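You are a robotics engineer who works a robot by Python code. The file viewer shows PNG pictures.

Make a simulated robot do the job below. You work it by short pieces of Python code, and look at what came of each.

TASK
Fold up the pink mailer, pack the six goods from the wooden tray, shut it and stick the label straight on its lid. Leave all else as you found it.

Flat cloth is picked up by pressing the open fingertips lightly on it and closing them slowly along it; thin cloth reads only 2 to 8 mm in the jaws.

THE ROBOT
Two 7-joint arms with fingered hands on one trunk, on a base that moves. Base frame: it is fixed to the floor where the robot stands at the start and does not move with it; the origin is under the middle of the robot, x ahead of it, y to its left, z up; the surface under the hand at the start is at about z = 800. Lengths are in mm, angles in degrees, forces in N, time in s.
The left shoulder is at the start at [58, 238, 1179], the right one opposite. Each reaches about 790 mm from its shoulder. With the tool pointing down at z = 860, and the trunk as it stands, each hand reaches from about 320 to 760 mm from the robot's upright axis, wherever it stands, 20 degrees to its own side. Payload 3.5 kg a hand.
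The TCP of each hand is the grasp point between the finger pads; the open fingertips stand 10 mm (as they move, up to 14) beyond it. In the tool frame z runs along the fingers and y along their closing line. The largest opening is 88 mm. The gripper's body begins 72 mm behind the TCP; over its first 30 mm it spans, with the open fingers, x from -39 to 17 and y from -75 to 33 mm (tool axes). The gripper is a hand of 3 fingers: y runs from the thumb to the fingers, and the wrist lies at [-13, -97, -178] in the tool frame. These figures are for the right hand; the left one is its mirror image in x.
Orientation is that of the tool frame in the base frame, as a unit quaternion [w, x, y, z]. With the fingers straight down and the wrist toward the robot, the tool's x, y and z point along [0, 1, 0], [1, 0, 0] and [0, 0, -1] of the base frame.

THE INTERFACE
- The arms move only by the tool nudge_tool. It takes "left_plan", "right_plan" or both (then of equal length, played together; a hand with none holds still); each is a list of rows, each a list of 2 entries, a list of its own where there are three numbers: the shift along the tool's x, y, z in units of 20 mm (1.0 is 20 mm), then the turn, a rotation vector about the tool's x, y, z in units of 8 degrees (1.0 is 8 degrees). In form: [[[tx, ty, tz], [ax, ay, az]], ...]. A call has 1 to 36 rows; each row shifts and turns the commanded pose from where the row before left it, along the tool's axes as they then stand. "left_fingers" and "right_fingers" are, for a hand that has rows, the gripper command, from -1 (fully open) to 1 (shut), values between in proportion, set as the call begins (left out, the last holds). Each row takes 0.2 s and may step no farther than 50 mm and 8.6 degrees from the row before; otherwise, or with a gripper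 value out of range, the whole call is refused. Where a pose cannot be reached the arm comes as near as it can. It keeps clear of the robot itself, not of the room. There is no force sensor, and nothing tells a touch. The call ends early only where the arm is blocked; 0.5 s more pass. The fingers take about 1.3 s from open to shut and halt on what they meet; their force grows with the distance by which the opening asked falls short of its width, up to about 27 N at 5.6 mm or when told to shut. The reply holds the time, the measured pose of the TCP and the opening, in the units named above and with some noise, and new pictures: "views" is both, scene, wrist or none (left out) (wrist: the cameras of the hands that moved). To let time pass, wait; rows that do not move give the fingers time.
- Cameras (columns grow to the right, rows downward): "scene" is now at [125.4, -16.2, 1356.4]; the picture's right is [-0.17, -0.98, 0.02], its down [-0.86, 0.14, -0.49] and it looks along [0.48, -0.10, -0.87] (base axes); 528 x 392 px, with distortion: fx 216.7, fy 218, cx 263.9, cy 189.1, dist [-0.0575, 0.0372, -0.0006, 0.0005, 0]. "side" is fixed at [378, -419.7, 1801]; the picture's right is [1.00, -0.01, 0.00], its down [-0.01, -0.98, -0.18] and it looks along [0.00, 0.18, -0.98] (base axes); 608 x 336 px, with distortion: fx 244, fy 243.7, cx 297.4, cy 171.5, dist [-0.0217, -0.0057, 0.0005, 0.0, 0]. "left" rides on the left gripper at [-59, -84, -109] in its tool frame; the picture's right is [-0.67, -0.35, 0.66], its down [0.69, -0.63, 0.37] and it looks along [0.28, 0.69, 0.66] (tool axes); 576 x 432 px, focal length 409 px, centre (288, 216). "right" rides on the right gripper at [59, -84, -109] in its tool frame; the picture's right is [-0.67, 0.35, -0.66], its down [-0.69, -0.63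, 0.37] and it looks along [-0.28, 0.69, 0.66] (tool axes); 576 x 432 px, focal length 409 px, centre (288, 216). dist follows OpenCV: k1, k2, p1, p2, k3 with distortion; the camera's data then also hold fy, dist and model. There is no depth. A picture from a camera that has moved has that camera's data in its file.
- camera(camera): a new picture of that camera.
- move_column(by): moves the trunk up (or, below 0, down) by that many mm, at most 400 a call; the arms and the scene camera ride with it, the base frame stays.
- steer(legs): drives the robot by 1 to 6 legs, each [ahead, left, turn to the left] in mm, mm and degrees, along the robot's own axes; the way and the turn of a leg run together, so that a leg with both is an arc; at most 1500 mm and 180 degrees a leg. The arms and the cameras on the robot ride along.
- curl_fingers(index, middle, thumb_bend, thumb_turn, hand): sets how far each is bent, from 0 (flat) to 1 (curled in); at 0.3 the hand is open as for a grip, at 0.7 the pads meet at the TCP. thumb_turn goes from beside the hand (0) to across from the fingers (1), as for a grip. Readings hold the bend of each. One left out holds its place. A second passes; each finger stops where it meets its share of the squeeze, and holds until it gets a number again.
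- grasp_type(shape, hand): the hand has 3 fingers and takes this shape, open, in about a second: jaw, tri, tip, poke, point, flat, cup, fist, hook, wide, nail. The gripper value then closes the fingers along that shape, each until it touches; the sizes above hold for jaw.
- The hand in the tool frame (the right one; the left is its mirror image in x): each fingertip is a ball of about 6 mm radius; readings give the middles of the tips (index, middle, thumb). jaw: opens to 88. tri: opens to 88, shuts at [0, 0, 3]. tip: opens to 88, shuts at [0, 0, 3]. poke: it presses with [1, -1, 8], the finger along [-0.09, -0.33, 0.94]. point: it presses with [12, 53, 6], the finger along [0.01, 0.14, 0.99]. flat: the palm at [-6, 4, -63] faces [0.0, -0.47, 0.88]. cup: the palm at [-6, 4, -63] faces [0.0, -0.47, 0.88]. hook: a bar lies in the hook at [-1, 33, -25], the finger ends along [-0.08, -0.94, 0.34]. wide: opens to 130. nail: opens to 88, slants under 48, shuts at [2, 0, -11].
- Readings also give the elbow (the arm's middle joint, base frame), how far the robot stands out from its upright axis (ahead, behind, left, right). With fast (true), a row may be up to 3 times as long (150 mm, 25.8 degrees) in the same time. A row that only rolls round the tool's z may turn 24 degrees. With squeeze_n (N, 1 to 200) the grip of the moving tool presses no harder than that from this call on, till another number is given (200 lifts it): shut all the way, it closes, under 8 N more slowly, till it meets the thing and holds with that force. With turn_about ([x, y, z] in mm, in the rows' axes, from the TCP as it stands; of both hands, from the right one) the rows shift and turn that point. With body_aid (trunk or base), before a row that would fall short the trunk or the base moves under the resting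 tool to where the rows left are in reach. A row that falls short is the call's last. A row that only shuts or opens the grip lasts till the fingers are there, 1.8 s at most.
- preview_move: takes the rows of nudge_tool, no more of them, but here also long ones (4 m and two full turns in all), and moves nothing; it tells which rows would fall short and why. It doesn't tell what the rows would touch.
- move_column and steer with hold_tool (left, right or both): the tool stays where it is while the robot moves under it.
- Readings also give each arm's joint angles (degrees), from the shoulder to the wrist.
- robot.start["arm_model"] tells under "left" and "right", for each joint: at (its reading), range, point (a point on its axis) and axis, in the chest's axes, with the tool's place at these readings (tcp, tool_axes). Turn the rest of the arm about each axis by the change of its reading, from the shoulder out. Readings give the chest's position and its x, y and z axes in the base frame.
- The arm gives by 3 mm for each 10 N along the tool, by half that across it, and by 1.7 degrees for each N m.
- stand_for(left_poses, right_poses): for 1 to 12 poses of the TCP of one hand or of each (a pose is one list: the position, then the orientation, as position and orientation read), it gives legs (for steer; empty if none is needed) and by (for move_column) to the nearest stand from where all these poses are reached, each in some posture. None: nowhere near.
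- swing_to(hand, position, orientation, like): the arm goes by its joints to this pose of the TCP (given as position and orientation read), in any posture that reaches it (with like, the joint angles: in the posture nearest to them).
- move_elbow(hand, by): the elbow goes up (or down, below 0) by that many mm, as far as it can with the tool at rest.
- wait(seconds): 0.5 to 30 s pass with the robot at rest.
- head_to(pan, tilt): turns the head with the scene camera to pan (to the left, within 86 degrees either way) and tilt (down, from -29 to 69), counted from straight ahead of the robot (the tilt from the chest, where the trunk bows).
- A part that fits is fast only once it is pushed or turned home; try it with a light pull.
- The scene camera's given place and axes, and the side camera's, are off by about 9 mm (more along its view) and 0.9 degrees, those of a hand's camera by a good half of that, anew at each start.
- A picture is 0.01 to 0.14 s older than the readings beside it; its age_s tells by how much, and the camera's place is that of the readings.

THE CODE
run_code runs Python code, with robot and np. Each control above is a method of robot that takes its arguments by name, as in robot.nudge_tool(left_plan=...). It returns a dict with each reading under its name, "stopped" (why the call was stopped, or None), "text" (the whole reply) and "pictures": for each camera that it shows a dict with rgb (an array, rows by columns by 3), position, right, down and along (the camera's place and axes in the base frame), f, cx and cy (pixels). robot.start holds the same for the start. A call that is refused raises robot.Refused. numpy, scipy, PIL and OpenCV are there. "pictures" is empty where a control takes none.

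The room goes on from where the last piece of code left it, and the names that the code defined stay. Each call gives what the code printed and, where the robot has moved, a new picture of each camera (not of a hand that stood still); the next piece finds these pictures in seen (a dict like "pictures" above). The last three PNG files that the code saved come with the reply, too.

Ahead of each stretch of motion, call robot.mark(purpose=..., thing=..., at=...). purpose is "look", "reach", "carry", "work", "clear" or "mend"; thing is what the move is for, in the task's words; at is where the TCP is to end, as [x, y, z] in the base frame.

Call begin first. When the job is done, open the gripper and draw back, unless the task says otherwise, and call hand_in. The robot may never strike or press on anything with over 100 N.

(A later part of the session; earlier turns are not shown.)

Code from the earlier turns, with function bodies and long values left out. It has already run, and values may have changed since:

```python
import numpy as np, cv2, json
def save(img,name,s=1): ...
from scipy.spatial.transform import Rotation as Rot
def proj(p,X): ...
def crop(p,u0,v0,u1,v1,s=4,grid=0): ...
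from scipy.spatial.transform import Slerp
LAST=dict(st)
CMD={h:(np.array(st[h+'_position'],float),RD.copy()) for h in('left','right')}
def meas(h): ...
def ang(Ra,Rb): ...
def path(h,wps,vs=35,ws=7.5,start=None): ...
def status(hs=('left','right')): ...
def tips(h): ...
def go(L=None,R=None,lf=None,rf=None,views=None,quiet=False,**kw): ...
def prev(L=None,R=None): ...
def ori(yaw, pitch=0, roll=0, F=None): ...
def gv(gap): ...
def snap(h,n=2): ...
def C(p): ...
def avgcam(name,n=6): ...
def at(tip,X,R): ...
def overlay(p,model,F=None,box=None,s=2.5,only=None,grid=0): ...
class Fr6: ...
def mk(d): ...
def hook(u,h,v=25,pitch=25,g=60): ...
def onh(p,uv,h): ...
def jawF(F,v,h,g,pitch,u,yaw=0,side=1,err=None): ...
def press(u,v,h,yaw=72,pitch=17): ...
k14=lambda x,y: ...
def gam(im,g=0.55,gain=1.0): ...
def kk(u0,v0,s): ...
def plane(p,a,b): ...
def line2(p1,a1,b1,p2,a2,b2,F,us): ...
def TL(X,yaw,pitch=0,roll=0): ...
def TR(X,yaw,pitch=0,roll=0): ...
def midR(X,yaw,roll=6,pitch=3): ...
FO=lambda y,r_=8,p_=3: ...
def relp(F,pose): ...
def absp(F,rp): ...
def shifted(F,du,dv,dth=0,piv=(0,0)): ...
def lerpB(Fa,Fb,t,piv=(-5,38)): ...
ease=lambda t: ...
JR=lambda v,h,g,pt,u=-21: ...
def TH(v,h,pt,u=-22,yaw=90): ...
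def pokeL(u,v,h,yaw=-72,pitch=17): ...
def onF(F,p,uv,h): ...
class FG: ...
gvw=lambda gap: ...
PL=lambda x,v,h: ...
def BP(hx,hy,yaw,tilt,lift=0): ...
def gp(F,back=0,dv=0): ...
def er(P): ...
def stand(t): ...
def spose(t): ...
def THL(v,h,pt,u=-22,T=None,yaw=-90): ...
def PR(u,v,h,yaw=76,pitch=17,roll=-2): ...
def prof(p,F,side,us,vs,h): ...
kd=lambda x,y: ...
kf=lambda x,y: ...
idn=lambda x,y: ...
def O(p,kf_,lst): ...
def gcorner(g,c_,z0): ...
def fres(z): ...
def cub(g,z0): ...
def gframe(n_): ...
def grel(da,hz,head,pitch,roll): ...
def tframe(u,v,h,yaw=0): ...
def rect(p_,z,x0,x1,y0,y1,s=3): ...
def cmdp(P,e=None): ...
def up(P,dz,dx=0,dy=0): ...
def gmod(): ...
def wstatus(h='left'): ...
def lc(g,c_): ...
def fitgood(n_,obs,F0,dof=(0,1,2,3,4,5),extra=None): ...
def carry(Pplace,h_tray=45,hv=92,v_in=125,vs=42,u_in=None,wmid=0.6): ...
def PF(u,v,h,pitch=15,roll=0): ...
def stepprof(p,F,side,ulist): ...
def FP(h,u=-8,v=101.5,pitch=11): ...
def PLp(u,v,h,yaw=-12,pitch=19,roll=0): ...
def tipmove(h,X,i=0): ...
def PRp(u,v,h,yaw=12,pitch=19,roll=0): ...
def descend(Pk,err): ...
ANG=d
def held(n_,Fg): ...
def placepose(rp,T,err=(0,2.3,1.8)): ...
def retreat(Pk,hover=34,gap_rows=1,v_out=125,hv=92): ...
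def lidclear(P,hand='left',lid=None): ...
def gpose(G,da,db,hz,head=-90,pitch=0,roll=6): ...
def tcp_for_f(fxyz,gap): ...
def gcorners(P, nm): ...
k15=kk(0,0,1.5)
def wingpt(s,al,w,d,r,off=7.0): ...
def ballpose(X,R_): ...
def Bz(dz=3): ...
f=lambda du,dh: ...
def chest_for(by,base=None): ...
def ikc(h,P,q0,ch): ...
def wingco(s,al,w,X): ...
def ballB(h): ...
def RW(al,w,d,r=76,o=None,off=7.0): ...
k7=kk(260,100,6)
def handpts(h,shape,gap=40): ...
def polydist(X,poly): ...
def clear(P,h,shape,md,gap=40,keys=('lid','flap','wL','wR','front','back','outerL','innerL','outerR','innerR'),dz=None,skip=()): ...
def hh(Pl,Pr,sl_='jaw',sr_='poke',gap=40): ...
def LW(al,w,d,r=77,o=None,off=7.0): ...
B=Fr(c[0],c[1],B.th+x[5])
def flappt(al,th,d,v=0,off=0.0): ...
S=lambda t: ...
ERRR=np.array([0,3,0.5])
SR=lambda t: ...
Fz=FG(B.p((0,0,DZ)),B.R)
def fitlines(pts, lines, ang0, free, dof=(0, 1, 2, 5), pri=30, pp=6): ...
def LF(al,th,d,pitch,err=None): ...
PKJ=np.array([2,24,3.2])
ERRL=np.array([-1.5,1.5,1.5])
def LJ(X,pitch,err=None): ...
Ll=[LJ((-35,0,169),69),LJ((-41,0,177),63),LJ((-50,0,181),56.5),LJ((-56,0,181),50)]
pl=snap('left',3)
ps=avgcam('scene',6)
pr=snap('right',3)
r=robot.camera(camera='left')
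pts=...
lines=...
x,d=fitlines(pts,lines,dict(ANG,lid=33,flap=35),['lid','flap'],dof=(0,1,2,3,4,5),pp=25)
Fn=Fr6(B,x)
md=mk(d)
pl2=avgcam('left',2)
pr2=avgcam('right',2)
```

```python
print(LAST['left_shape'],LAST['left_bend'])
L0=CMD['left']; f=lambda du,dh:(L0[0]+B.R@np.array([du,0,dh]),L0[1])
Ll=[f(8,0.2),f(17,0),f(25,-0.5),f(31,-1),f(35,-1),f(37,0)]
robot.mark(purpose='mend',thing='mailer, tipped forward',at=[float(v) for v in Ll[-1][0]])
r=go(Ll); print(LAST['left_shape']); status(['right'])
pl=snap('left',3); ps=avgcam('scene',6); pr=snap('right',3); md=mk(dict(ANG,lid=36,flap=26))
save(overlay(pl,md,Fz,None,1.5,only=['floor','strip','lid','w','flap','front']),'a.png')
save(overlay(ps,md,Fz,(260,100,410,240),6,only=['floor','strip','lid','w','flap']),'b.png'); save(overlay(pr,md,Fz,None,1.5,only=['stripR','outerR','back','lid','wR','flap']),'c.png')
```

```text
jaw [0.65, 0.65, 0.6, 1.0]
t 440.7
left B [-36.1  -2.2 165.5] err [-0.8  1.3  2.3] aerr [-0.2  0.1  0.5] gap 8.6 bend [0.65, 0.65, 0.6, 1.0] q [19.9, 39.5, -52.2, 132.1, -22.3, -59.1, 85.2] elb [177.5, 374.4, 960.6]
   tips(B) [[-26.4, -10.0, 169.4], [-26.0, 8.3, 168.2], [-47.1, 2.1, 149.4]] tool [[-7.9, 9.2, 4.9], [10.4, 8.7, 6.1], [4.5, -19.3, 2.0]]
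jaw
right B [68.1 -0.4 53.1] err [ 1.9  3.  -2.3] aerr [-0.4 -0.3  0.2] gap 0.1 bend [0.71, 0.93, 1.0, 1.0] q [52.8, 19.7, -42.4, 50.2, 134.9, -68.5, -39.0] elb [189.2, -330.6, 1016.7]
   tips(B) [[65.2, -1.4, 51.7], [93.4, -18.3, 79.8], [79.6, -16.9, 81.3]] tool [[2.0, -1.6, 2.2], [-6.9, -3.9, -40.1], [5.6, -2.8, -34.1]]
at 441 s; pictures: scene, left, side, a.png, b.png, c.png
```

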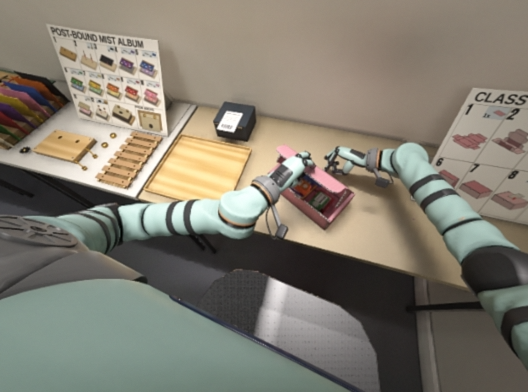

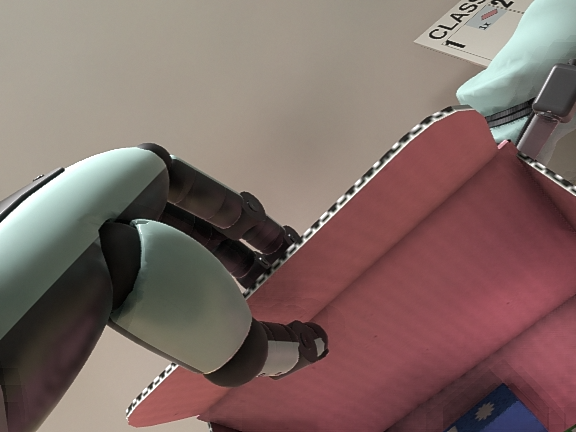

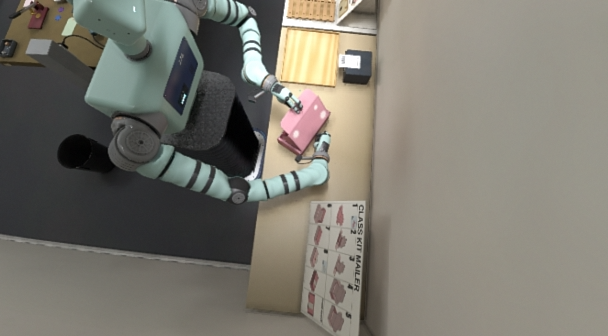

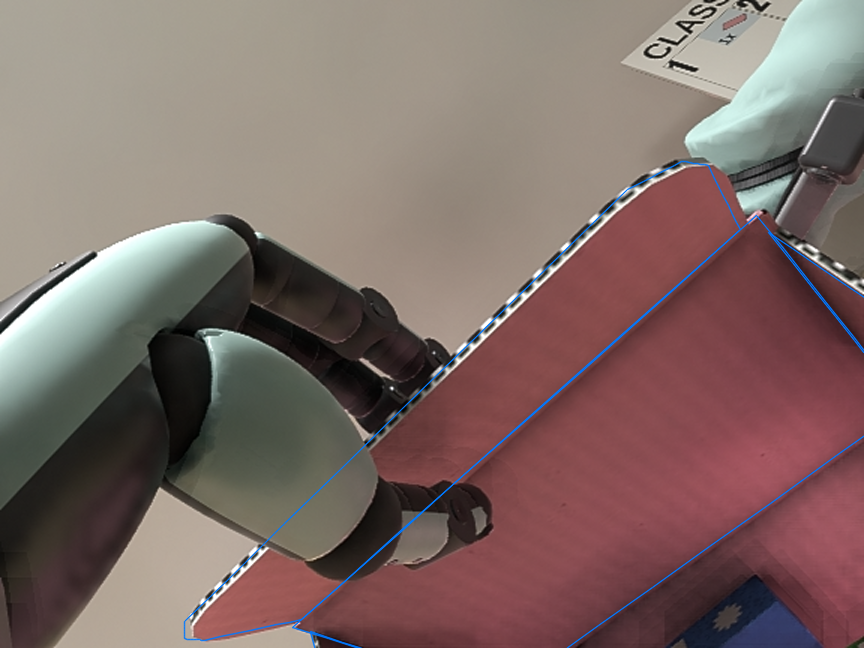

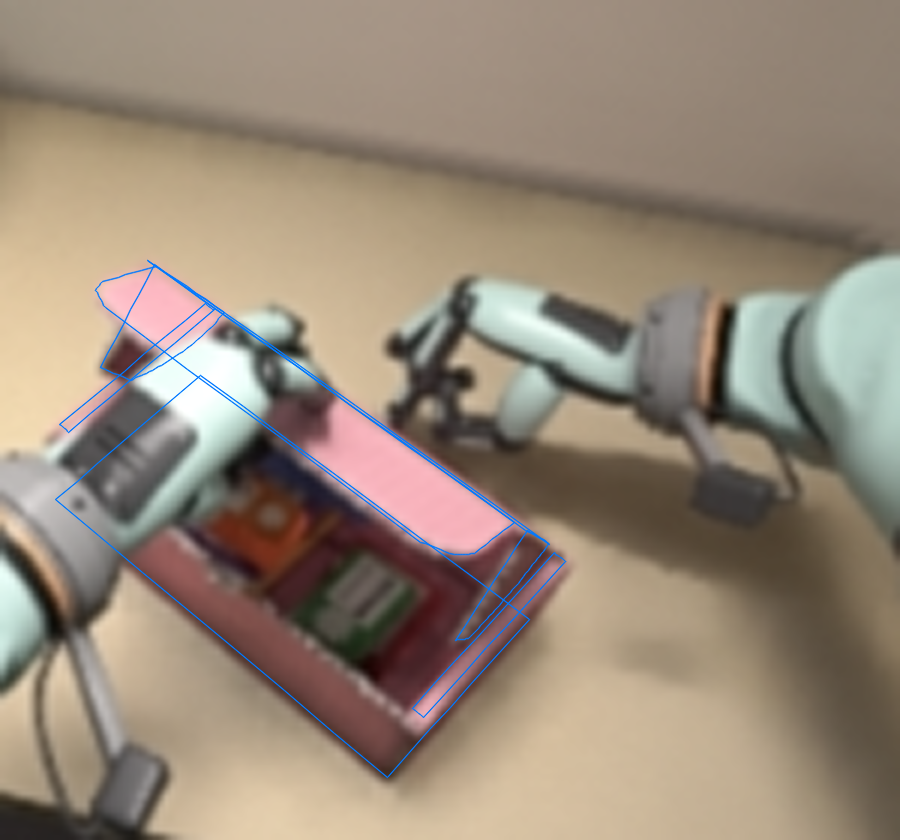

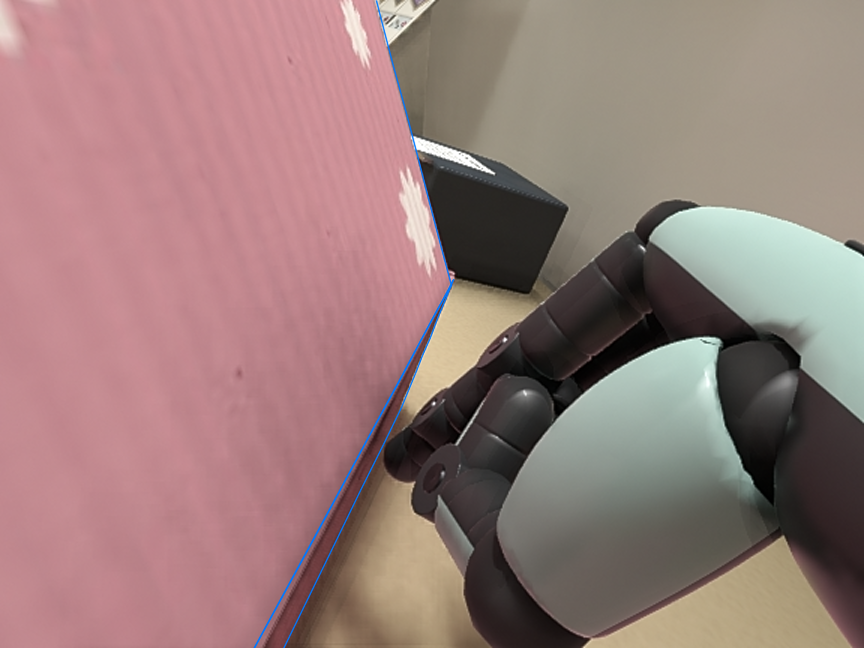

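```python
robot.mark(purpose='clear',thing="mailer lid's front flap",at=[float(v) for v in CMD['left'][0]])
r=go([CMD['left']],lf=gv(46)); print(r['text'][-500:])
pl=snap('left',3); ps=avgcam('scene',6); pr=snap('right',3)
save(overlay(pl,md,Fz,None,1.5,only=['floor','strip','lid','w','flap','front']),'a.png')
save(overlay(pr,md,Fz,None,1.5,only=['stripR','outerR','back','lid','wR','flap']),'c.png')
```

```text
t 446.1
left B [-36.1  -2.3 165.2] err [-0.7  1.2  2. ] aerr [-0.2  0.1  0.5] gap 18.4 bend [0.61, 0.61, 0.58, 1.0] q [19.9, 39.5, -52.3, 132.1, -22.4, -59.1, 85.2] elb [177.5, 374.4, 960.6]
   tips(B) [[-23.4, -9.9, 172.5], [-22.8, 8.6, 172.3], [-50.2, 1.6, 145.7]] tool [[-7.7, 13.7, 5.0], [10.8, 14.1, 5.6], [4.1, -24.0, 1.8]]
2], [-6.9, -3.9, -40.1], [5.6, -2.8, -34.1]]
right_joint angles: [52.8, 19.7, -42.4, 50.3, 134.9, -68.4, -39.0]
right_elbow: [189.2, -330.6, 1016.7]
left joints allow a turn about the tool's z of: [160.0, -70.0]
trunk travel left (down, up): [-273.0, 181.0]
robot x, y, heading: [-40.4, 7.2, -11.7]
stands out: [597.0, 242.0, 480.0, 358.0]
chest position: [-39.5, 4.1, 1196.4]
chest axes: [[0.9749, -0.2027, -0.0917], [0.2036, 0.9791, -0.0003], [0.0899, -0.0184, 0.9958]]
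head pan, tilt: [22.0, 54.1]
at 446 s; pictures: scene, left, side, a.png, c.png
```

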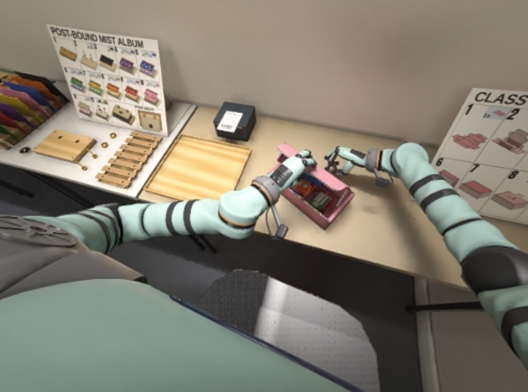

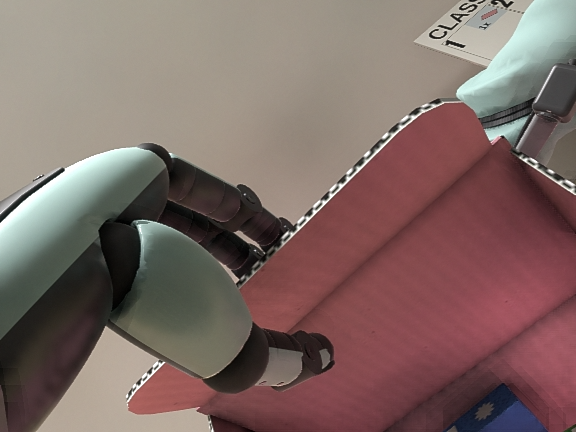

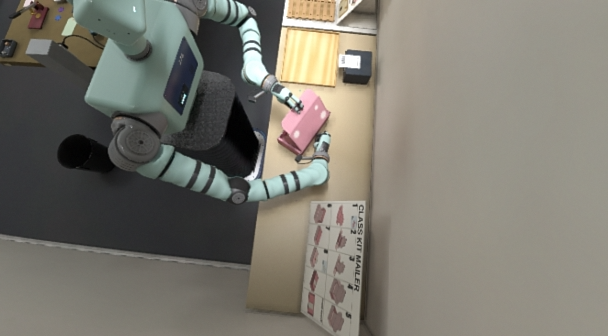

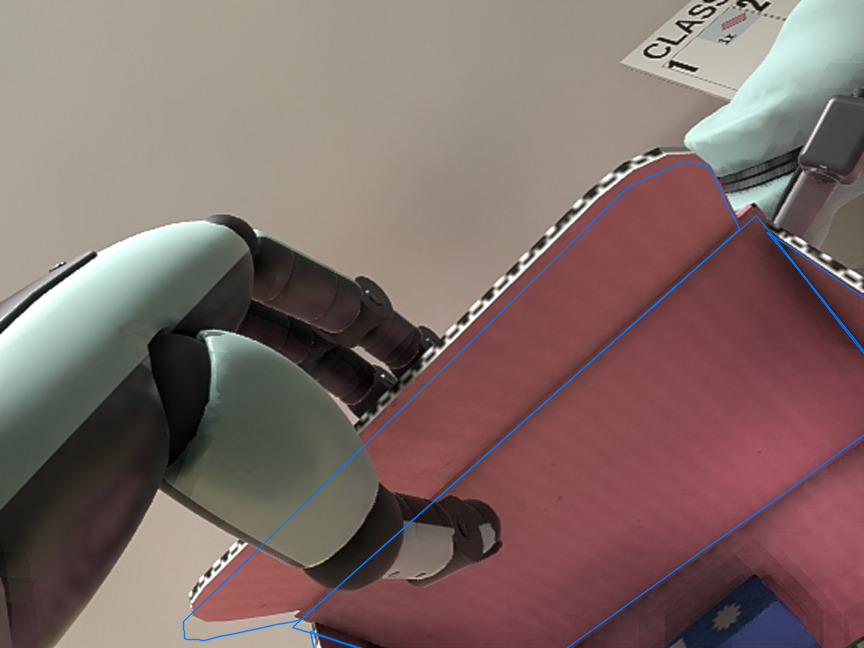

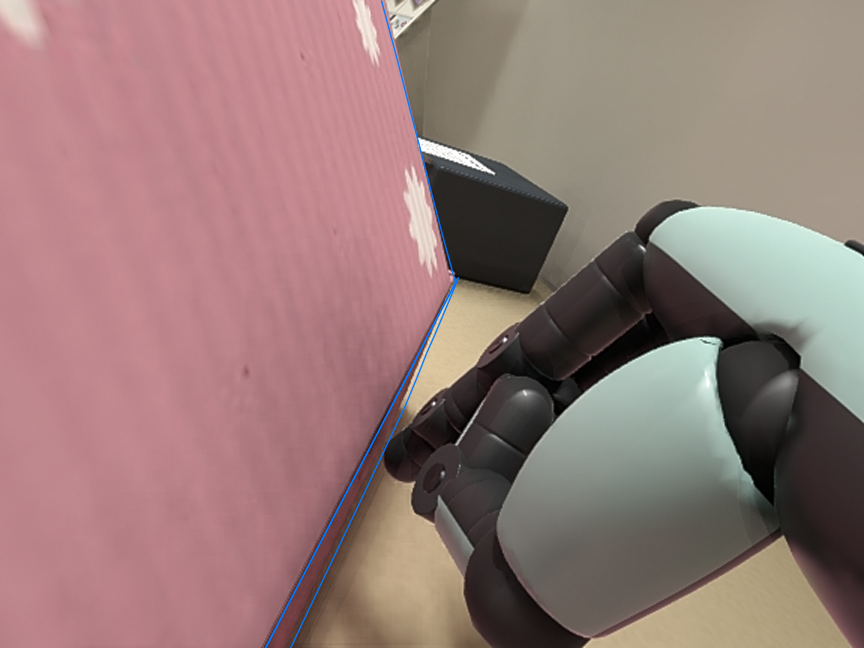

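```python
PKJ=np.array([1.5,26,5.2]); ERRL=np.array([-0.5,1.2,0.5])
Ll=[LJ((-16,0,184),50),LJ((-19,0,195),50),LJ((-24,0,205),50)]
print(B.inv(CMD['left'][0]).round(0),[B.inv(P[0]).round(0).tolist() for P in Ll])
robot.mark(purpose='reach',thing="mailer lid's front flap",at=[float(v) for v in Ll[-1][0]])
go(Ll,lf=gv(71))
pl=snap('left',3); ps=avgcam('scene',6); pr=snap('right',3); md=mk(dict(ANG,lid=28,flap=25))
save(overlay(pl,md,Fz,None,1.5,only=['floor','strip','lid','w','flap','front']),'a.png')
save(overlay(ps,md,Fz,(260,100,410,240),6,only=['floor','strip','lid','w','flap']),'b.png'); save(overlay(pr,md,Fz,None,1.5,only=['stripR','outerR','back','lid','wR','flap']),'c.png')
```

```text
[-35.  -4. 163.] [[-36.0, -3.0, 167.0], [-39.0, -3.0, 178.0], [-44.0, -3.0, 188.0]]
t 447.6
left B [-48.1  -2.4 190.3] err [-3.9  0.3  2.4] aerr [-0.2  0.1  0.5] gap 71.8 bend [0.37, 0.37, 0.37, 0.99] q [20.8, 41.0, -51.4, 137.3, -16.9, -63.7, 83.5] elb [185.1, 376.0, 966.8]
   tips(B) [[-18.1, -7.4, 221.7], [-18.4, 6.8, 221.0], [-73.9, -3.0, 155.6]] tool [[-5.4, 43.3, 2.8], [8.8, 42.7, 3.0], [-0.3, -43.1, 2.6]]
at 448 s; pictures: scene, left, side, a.png, b.png, c.png
```

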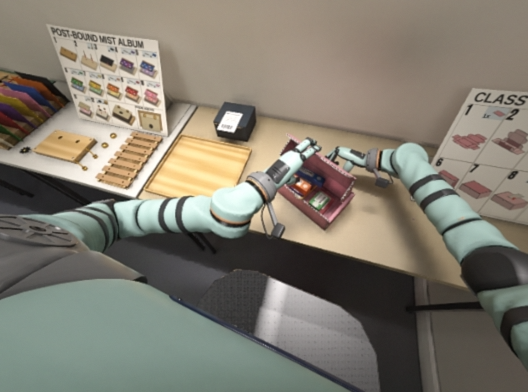

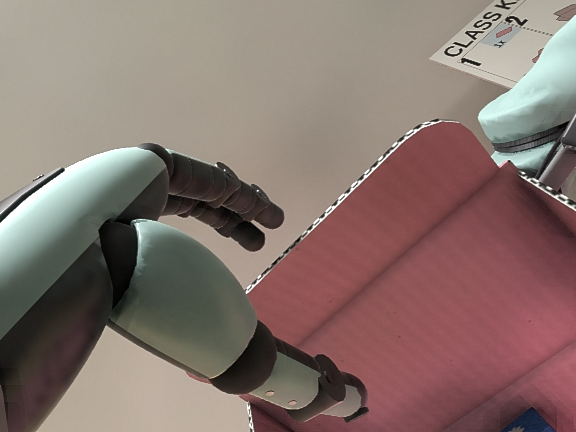

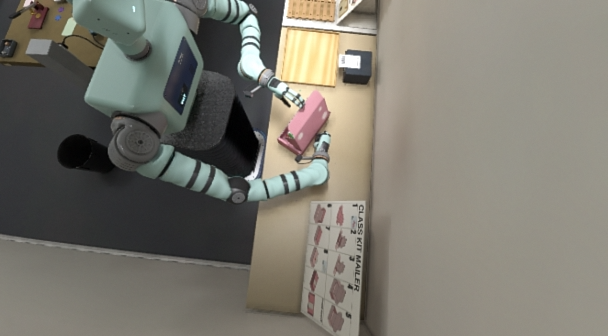

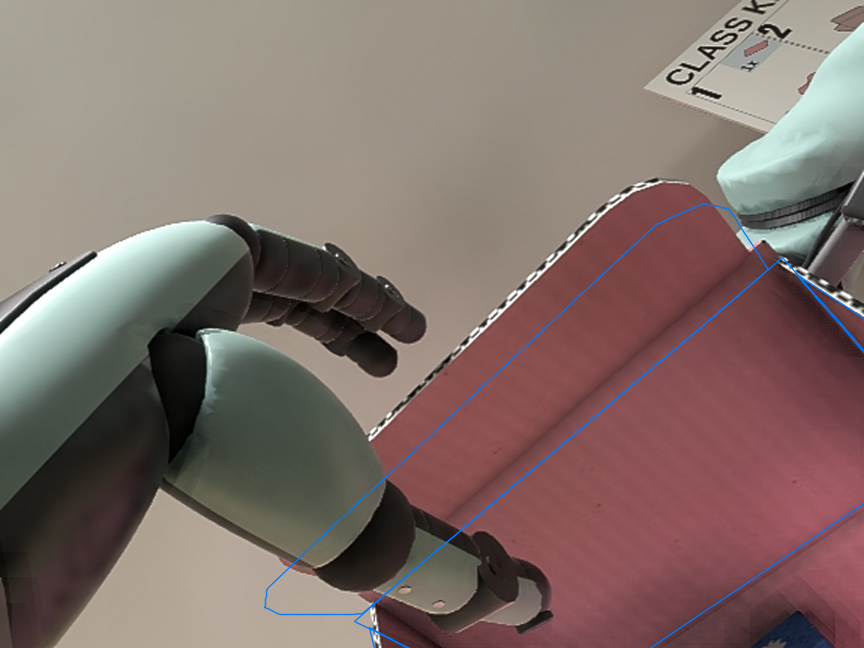

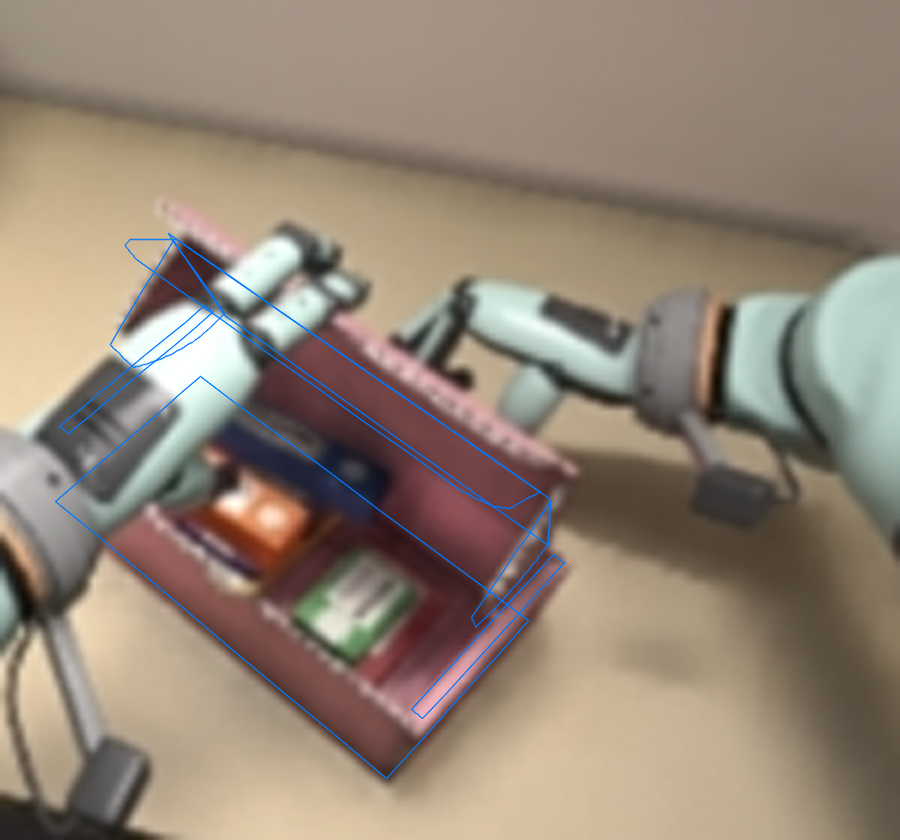

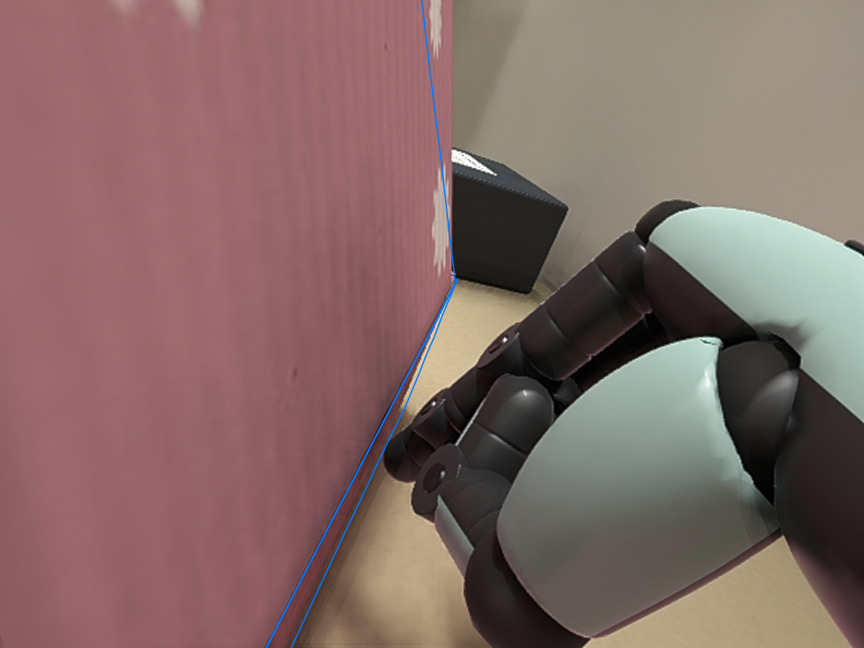

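```python
pts=[(pl,k15(765,243),'lid',2),(pl,k15(750,250),'flap',7),(ps,k7(388,778),'floor',2),(ps,k7(420,733),'outerR',2),(ps,k7(567,560),'outerR',1),(pr,k15(454,275),'back',1)]
lines=[(pl,k15(600,212),'flap',3,4),(pl,k15(480,327),'flap',3,4),(pl,k15(390,415),'flap',3,4),(pl,k15(600,392),'lid',1,2),(pl,k15(480,497),'lid',1,2),(pr,k15(453,60),'lid',0,1),(pl,k15(760,573),'lid',0,3),(pl,k15(720,213),'flap',6,7)]
x,d=fitlines(pts,lines,dict(ANG,lid=21,flap=23),['lid','flap'])
ANG.update(d); save(overlay(pl,mk(d),Fr6(B,x),None,1.5,only=['floor','strip','lid','w','flap','front']),'a.png')
print('tip',B.inv(Fr6(B,x).p(mk(d)['flap'][[3,4]].mean(0))).round(1),'model tip',flappt(d['lid'],d['flap'],55).round(1))
```

```text
pose [-0.1 -1.3  0.9  0.   0.   0.1] {'lid': 21.7, 'flap': 20.2} res [0.3 1.3 0.4 1.5 1.1 1.2] [ 0.3 -0.2 -0.1  1.6  1.9  0.8 -0.6 -0.1]
tip [-20.5  -1.3 203.5] model tip [-20.9   0.  204.9]
at 448 s; pictures: a.png
```

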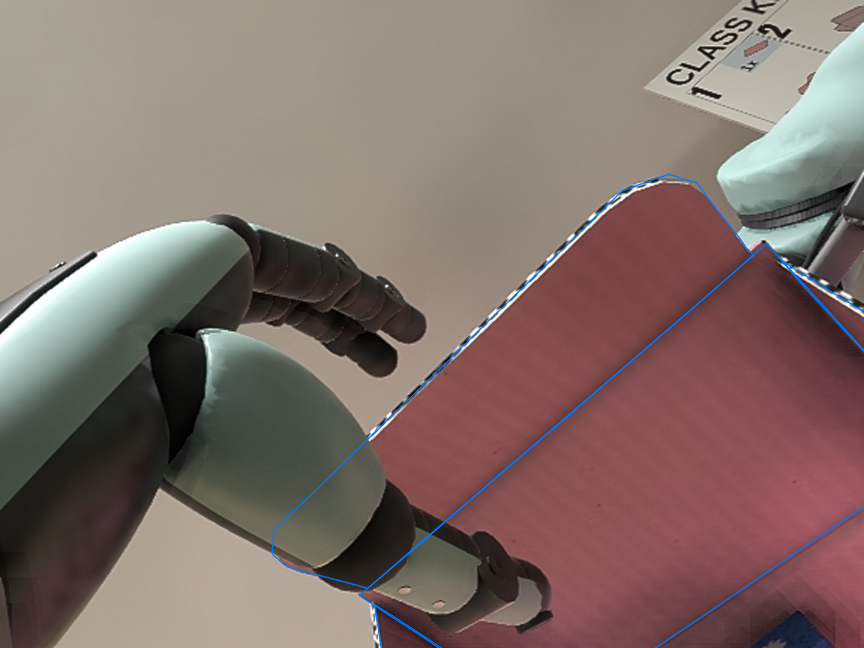

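```python
HH=62.5; PKJ=np.array([2,31.3,3.1])
def LS(al,th,d,pitch,err,off=7.0): return LJ(flappt(al,th,d,-1.3,off),pitch,err)
Ll0=path('left',[LS(21.7,20,52,50,(-2,1,2.2),off=10)+(6,)]); print([B.inv(P[0]).round(0).tolist() for P in Ll0])
robot.mark(purpose='reach',thing="mailer lid's front flap",at=[float(v) for v in Ll0[-1][0]])
go(Ll0,lf=gv(50))
p,Rm=meas('left'); T_=np.array([B.inv(p+Rm@np.array(t)) for t in LAST['left_fingertips']]); Xb=T_[:2].mean(0)
def flapco(al,th,X):
    o=flappt(al,th,0); return round(float((X-o)@(flappt(al,th,1)-o)),1),round(float((X-o)@(flappt(al,th,0,0,-1)-o)),1)
print(flappt(21.7,20.2,52,0,7),Xb.round(1),flapco(21.7,20.2,Xb))
pl=snap('left',3); save(overlay(pl,mk(ANG),FG(B.p((0,-1.3,1)),B.R),None,1.5,only=['floor','strip','lid','w','flap','front']),'a.png')
```

```text
[[-45.0, -3.0, 182.0], [-46.0, -4.0, 177.0], [-47.0, -4.0, 171.0]]
t 448.6
left B [-46.7  -2.7 173.2] err [-0.   1.6  1.9] aerr [-0.2 -0.1  0.6] gap 43.7 bend [0.5, 0.48, 0.5, 1.0] q [19.0, 40.4, -52.3, 134.8, -21.6, -60.6, 84.8] elb [175.9, 377.4, 963.9]
   tips(B) [[-26.3, -7.7, 192.6], [-24.5, 6.3, 195.2], [-60.8, -2.7, 151.1]] tool [[-5.3, 27.9, 3.2], [8.7, 31.2, 3.0], [0.2, -26.0, 3.3]]
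[-24.05499687   0.         197.34025653] [-25.4  -0.7 193.9] (50.3, -10.3)
at 449 s; pictures: scene, left, side, a.png
```

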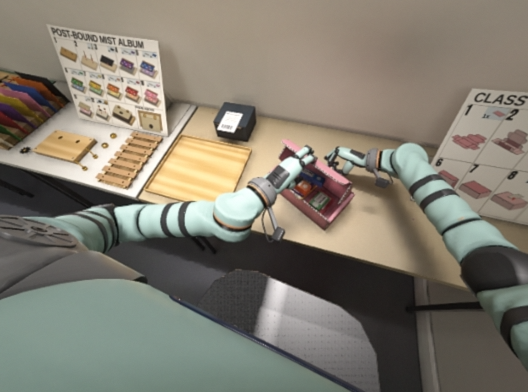

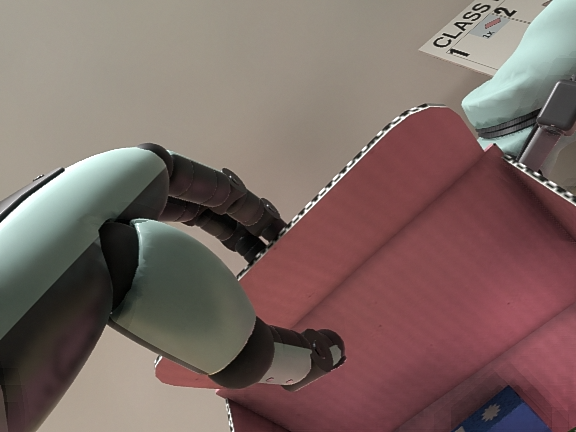

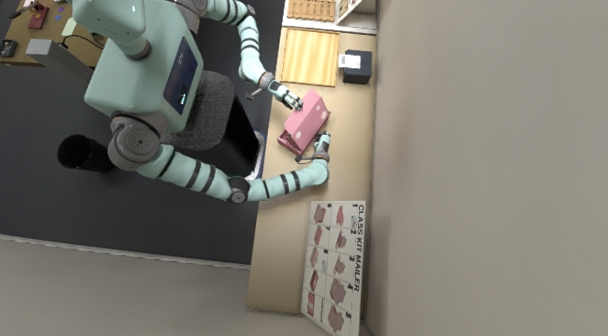

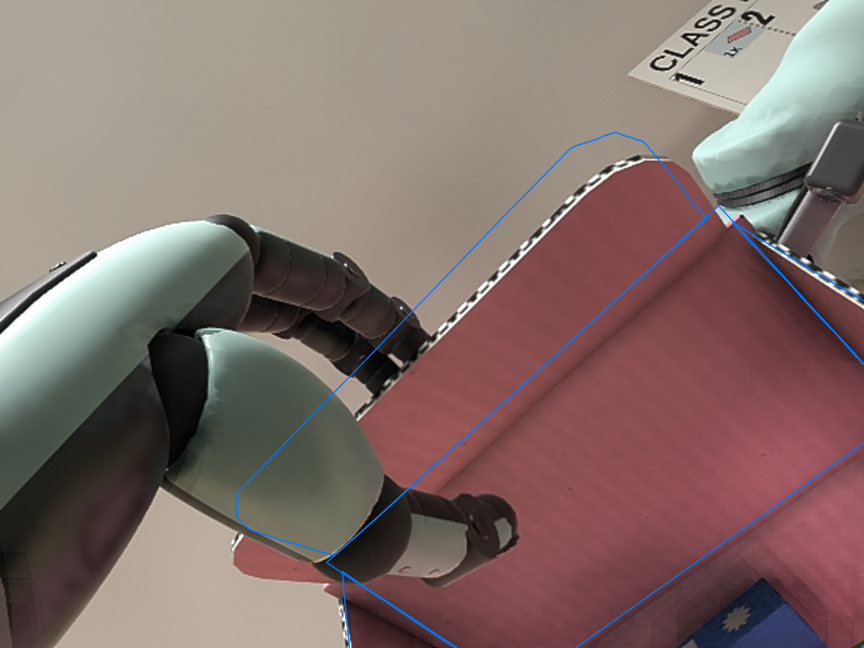

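```python
ps=avgcam('scene',6); pr=snap('right',3)
save(overlay(pr,mk(dict(ANG,lid=27,flap=23)),FG(B.p((0,-1.3,1)),B.R),None,1.5,only=['stripR','outerR','back','lid','wR','flap']),'c.png')
pts=[(pl,k15(741,216),'lid',2),(pl,k15(727,224),'flap',7),(pl,k15(326,588),'lid',1)]
lines=[(pl,k15(580,195),'flap',3,4),(pl,k15(480,293),'flap',3,4),(pl,k15(380,394),'flap',3,4),(pl,k15(600,345),'lid',1,2),(pl,k15(480,452),'lid',1,2),(pl,k15(760,523),'lid',0,3),(pl,k15(700,187),'flap',6,7)]
x,d=fitlines(pts,lines,dict(ANG,lid=27,flap=23),['lid','flap'],pp=1.5)
print(flapco(d['lid'],d['flap'],Xb))
save(overlay(pl,mk(d),Fr6(B,x),None,1.5,only=['floor','strip','lid','w','flap','front']),'a.png')
```

```text
pose [-0.5 -2.  -0.2  0.   0.  -0.1] {'lid': 28.0, 'flap': 22.9} res [0.4 1.4 0.2] [ 0.2 -0.3  0.   0.5  0.5  0.7 -0.3]
(46.0, 8.6)
at 449 s; pictures: c.png, a.png
```

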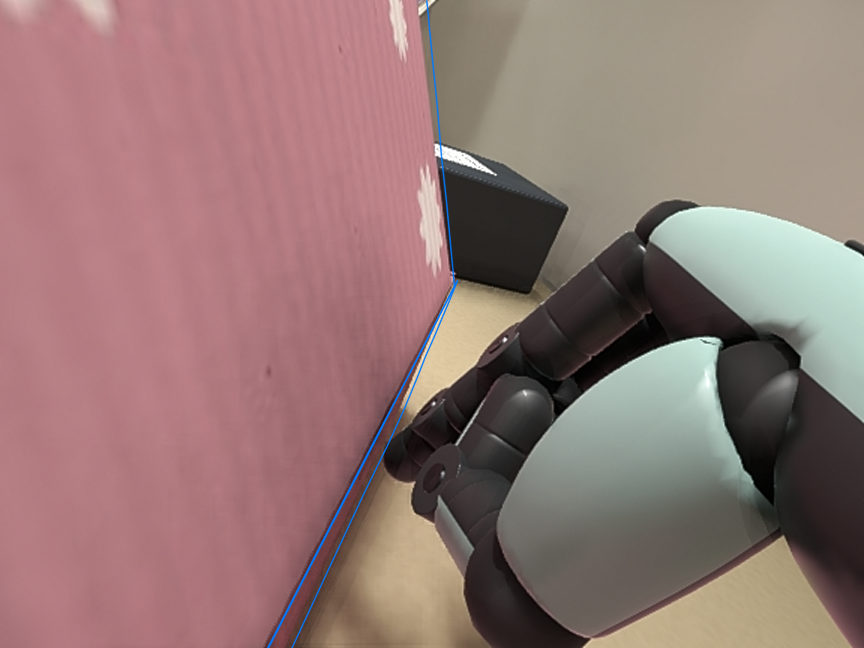

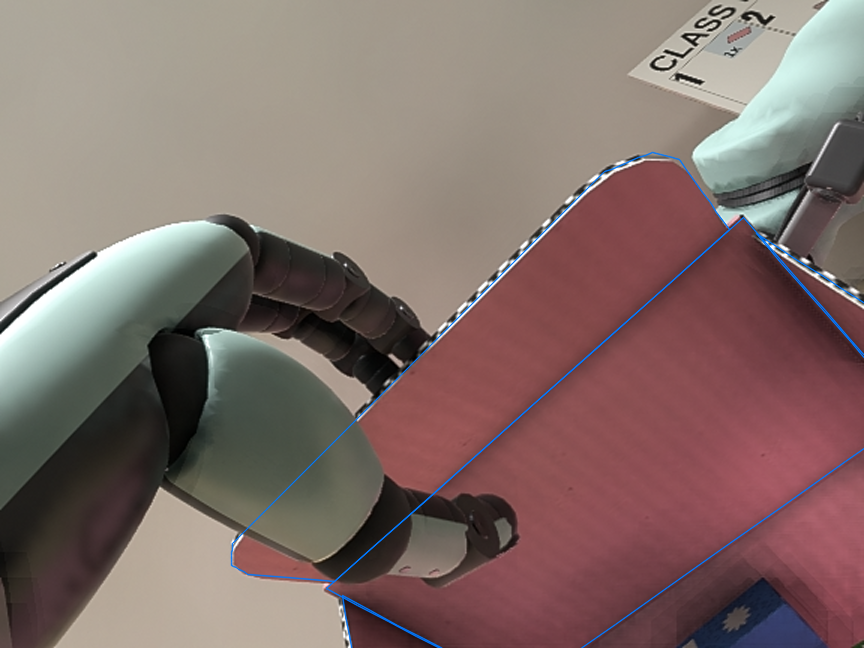

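```python
print(PKJ, ERRL, ERRR, ANG)
status()
```

```text
[ 2.  31.3  3.1] [-0.5  1.2  0.5] [0.  3.  0.5] {'f': 90, 'b': 90, 'eBL': 90, 'eFL': 90, 'eFR': 90, 'lid': np.float64(21.728959946988446), 'wL': np.float64(88.43921197761603), 'eBR': 90, 'l1': 90, 'l2': 90, 'l3': 90, 'flap': np.float64(20.229811225555867), 'r1': 90, 'r2': 90, 'r3': 90, 'wR': np.float64(86.78365510213212)}
left B [-46.7  -2.7 173.2] err [-0.   1.6  1.9] aerr [-0.2 -0.1  0.6] gap 43.7 bend [0.5, 0.48, 0.5, 1.0] q [19.0, 40.4, -52.3, 134.8, -21.6, -60.6, 84.8] elb [175.9, 377.4, 963.9]
   tips(B) [[-26.3, -7.7, 192.6], [-24.5, 6.3, 195.2], [-60.8, -2.7, 151.1]] tool [[-5.3, 27.9, 3.2], [8.7, 31.2, 3.0], [0.2, -26.0, 3.3]]
right B [68.  -0.4 53.2] err [ 1.8  3.1 -2.2] aerr [-0.4 -0.3  0.2] gap 0.1 bend [0.71, 0.93, 1.0, 1.0] q [52.8, 19.5, -42.3, 49.8, 135.0, -68.6, -39.2] elb [191.3, -330.6, 1019.0]
   tips(B) [[65.1, -1.3, 51.8], [93.3, -18.2, 79.9], [79.6, -16.8, 81.4]] tool [[2.0, -1.6, 2.2], [-6.9, -3.9, -40.1], [5.6, -2.8, -34.1]]
at 449 s; pictures: none, as the robot has not moved
```

```python
ps=avgcam('scene',4); pd=avgcam('side',4); pl=snap('left',2); pr=snap('right',2)
a=crop(ps,260,100,410,240,5); b=crop(pd,260,50,390,170,5)
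b=cv2.resize(b,(int(b.shape[1]*a.shape[0]/b.shape[0]),a.shape[0]))
save(np.hstack([a,b]),'a.png') if False else None
```

```text
at 449 s; pictures: none, as the robot has not moved
```

```python
A=dict(ANG); A['lid']=28; A['flap']=23
md=mk(A)
im1=overlay(ps,md,box=(260,100,410,240),s=6,only=('lid','flap','w','front','outer'))
im2=crop(ps,260,100,410,240,6)
save(np.hstack([im2,im1]),'a.png')
uv=proj(C(pd),B.p((0,0,80)))[0].astype(int); print(uv)
bx=(uv[0]-55,uv[1]-50,uv[0]+55,uv[1]+50)
save(np.hstack([crop(pd,*bx,7),overlay(pd,md,box=bx,s=7,only=('lid','flap','w','front','outer'))]),'b.png')
save(np.hstack([pl['rgb'],pr['rgb']]),'c.png',1.5)
```

```text
[304 122]
at 449 s; pictures: a.png, b.png, c.png
```

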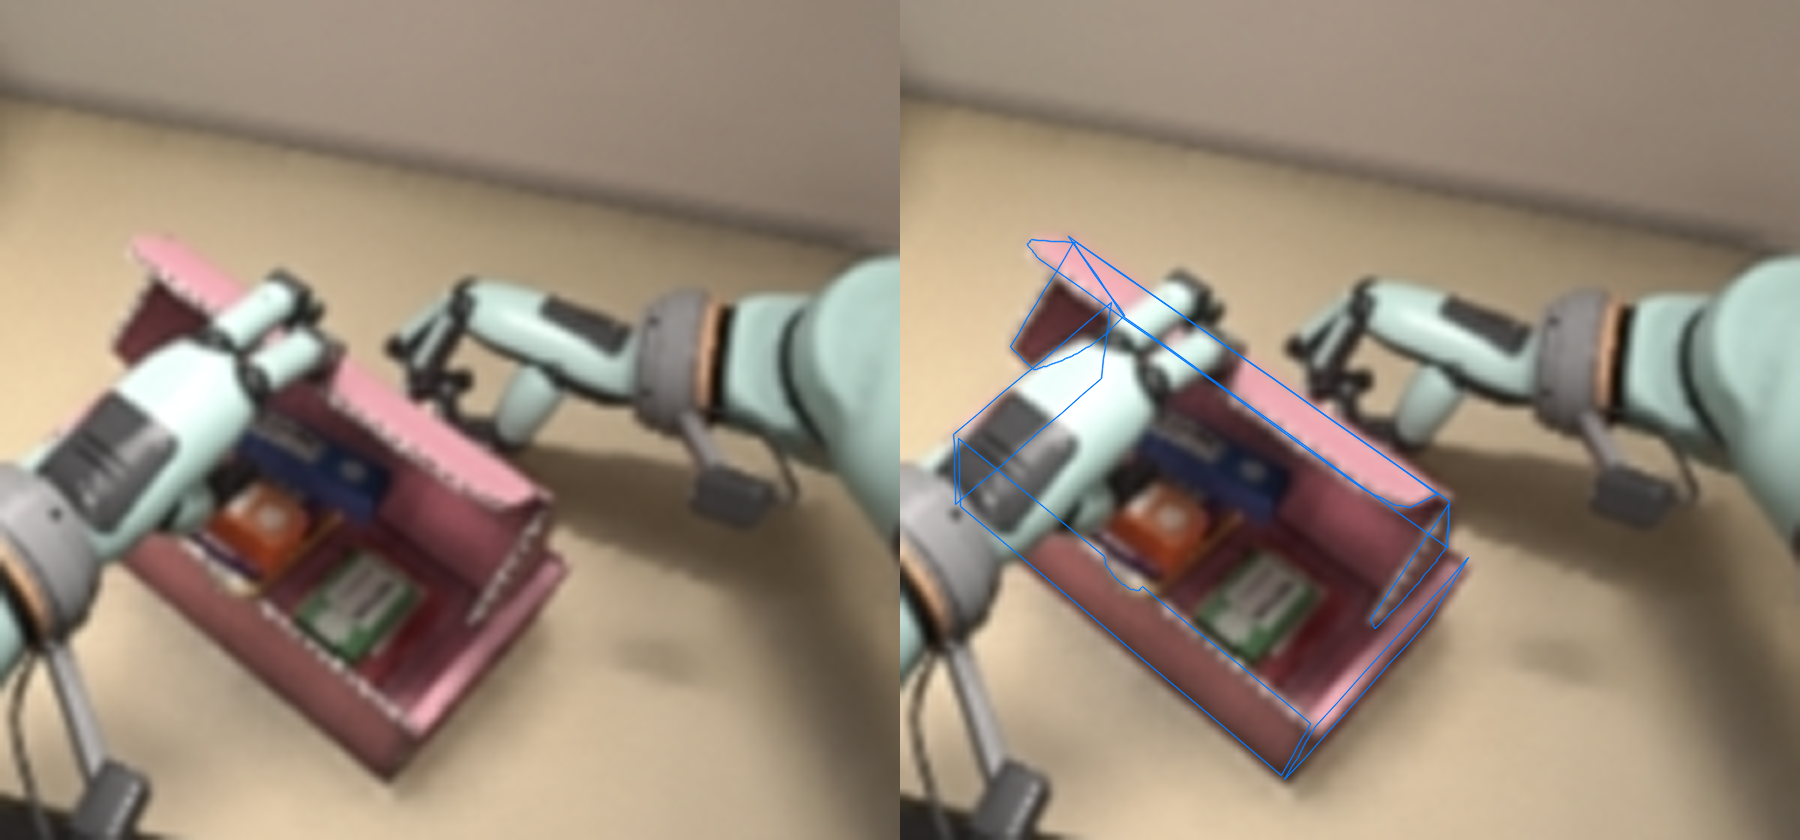

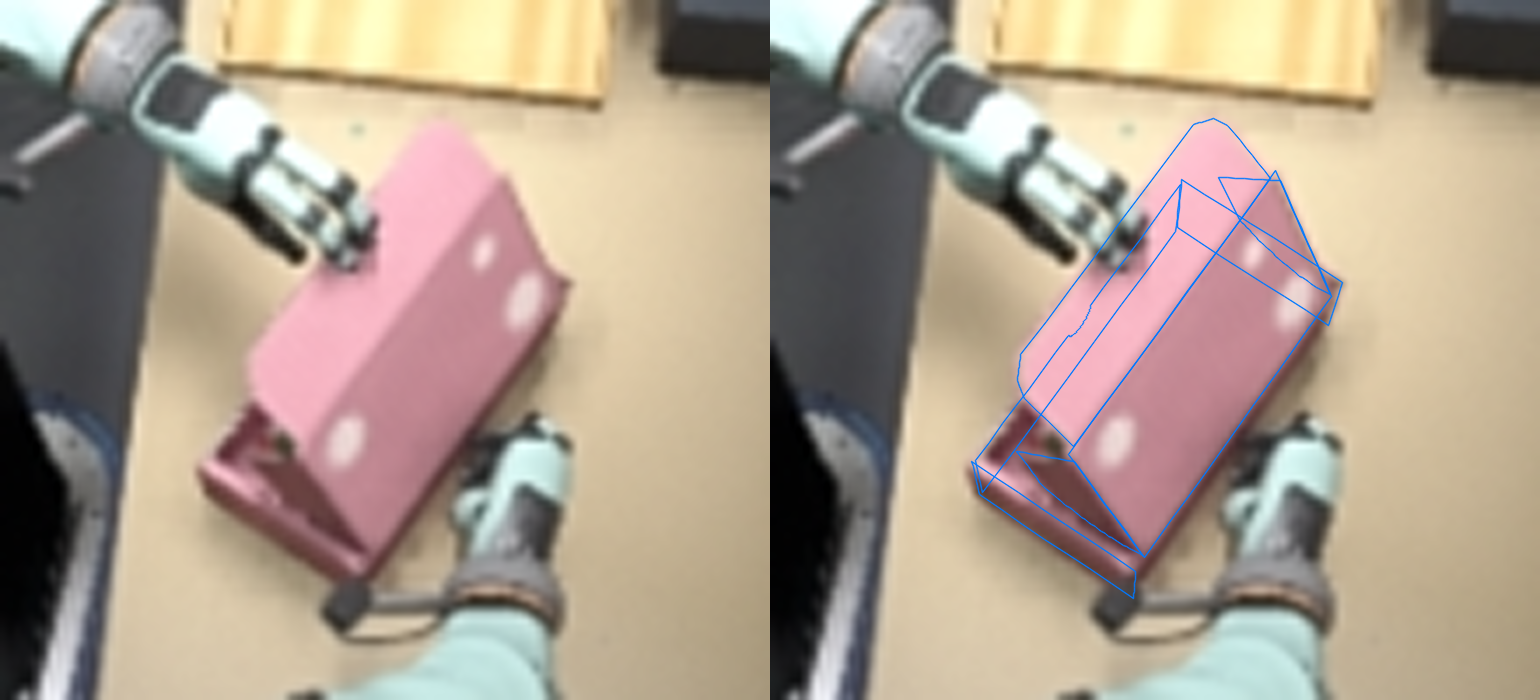

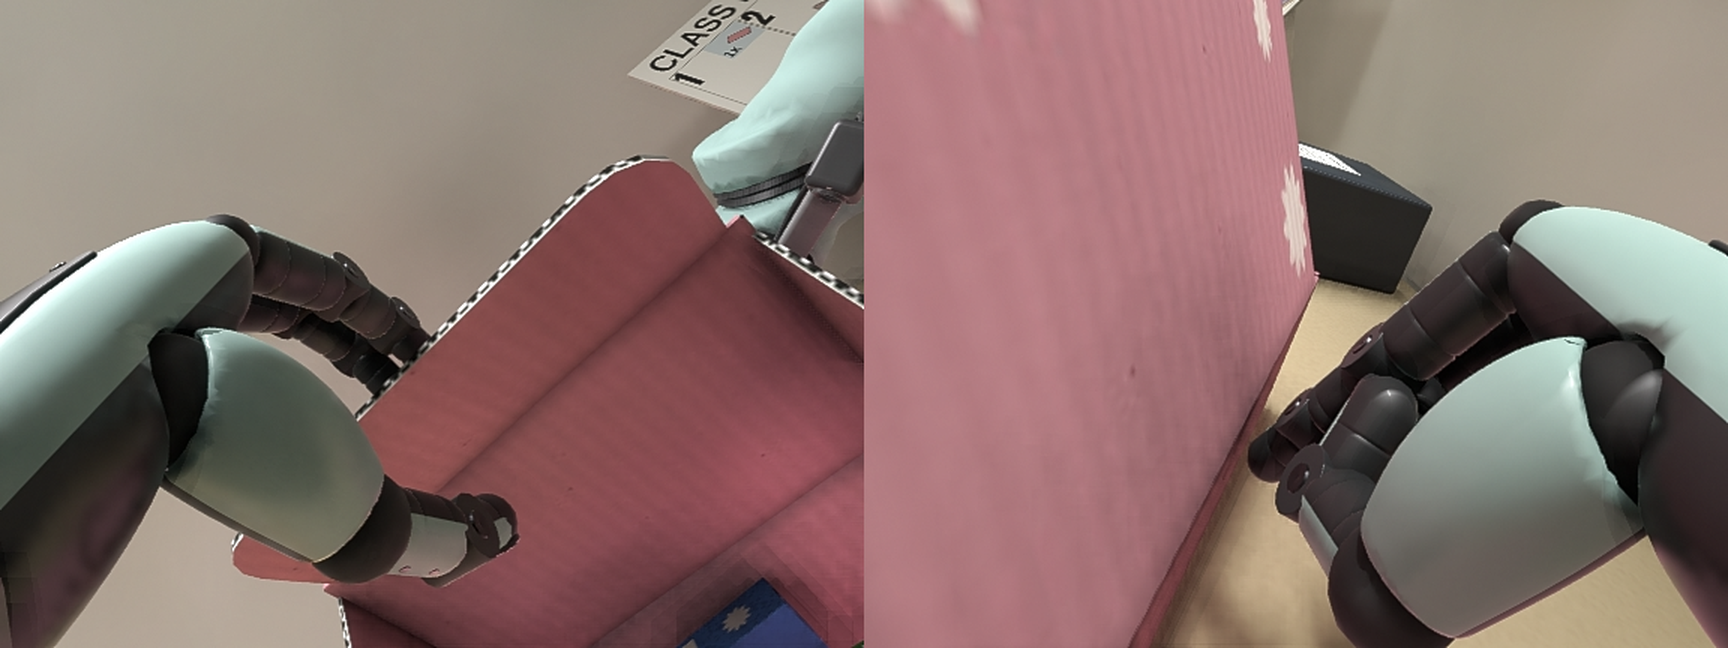

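```python
PKJ=np.array([1.7,29.5,3.1])
def poly(wps,step=7.0,start=None,h='left'):
    # even steps along a polyline of poses
    P=[CMD[h] if start is None else start]+list(wps)
    s=np.r_[0,np.cumsum([max(np.linalg.norm(b[0]-a[0]),ang(a[1],b[1])*step/5.0,1e-3) for a,b in zip(P[:-1],P[1:])])]
    n=int(np.ceil(s[-1]/step)); sl=Slerp(s,Rot.from_matrix([p[1] for p in P])); X=np.array([p[0] for p in P]); out=[]
    for t in np.linspace(0,s[-1],n+1)[1:]:
        out.append((np.array([np.interp(t,s,X[:,k]) for k in range(3)]),sl(min(t,s[-1])).as_matrix()))
    return out
sch=[(33,33,45,(-0.7,1.4,2.6)),(39,40,44,(-1.3,1.3,3.4)),(45,47,43,(-2,1.2,4.2))]
W=[LS(a,t,d,50,e,-8.3) for a,t,d,e in sch]
L=poly(W,6.5); print(len(L),[B.inv(w[0]+w[1]@PKJ).round(1).tolist() for w in W])
prev(L)
robot.mark(purpose='work',thing='mailer lid and tuck flap',at=L[-1][0].round().tolist())
go(L)
def look(al,th,tag=''):
    global ps,pd,pl,pr
    ps=avgcam('scene',4); pd=avgcam('side',4); pl=snap('left',2); pr=snap('right',1)
    A=dict(ANG); A['lid']=al; A['flap']=th; md=mk(A); on=('lid','flap','w','front','outer')
    save(np.hstack([crop(ps,260,100,410,240,6),overlay(ps,md,box=(260,100,410,240),s=6,only=on)]),'a.png')
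    bx=(249,72,359,172)
    save(np.hstack([crop(pd,*bx,7),overlay(pd,md,box=bx,s=7,only=on)]),'b.png')
    save(np.hstack([overlay(pl,md,s=1.6,only=on),overlay(pr,md,s=1.6,only=on+('back',))]),'c.png')
    X=tips('left')[:2].mean(0); print('ball',X.round(1),'flapco',flapco(al,th,X))
look(45,47)
```

```text
10 [[-40.1, -2.7, 176.8], [-52.6, -2.6, 160.0], [-62.0, -2.5, 141.8]]
every row is in reach
left fingertips at the last pose, as now bent (base frame): [[364.0, -17.0, 943.0], [373.0, -6.0, 945.0], [338.0, 7.0, 902.0]]
t 451.0
left B [-85.9  -4.6 124.9] err [-2.6 -0.4  3.7] aerr [-0.2 -0.3  0.6] gap 49.9 bend [0.48, 0.47, 0.47, 1.0] q [9.6, 42.6, -55.4, 132.3, -39.2, -53.8, 92.6] elb [126.9, 403.8, 959.1]
   tips(B) [[-63.9, -9.4, 145.7], [-63.8, 4.4, 147.0], [-105.3, -5.0, 99.3]] tool [[-5.1, 30.0, 3.6], [8.7, 31.2, 3.0], [-0.1, -32.1, 1.4]]
ball [-63.8  -2.5 146.3] flapco (42.8, 8.6)
at 451 s; pictures: scene, left, side, a.png, b.png, c.png
```

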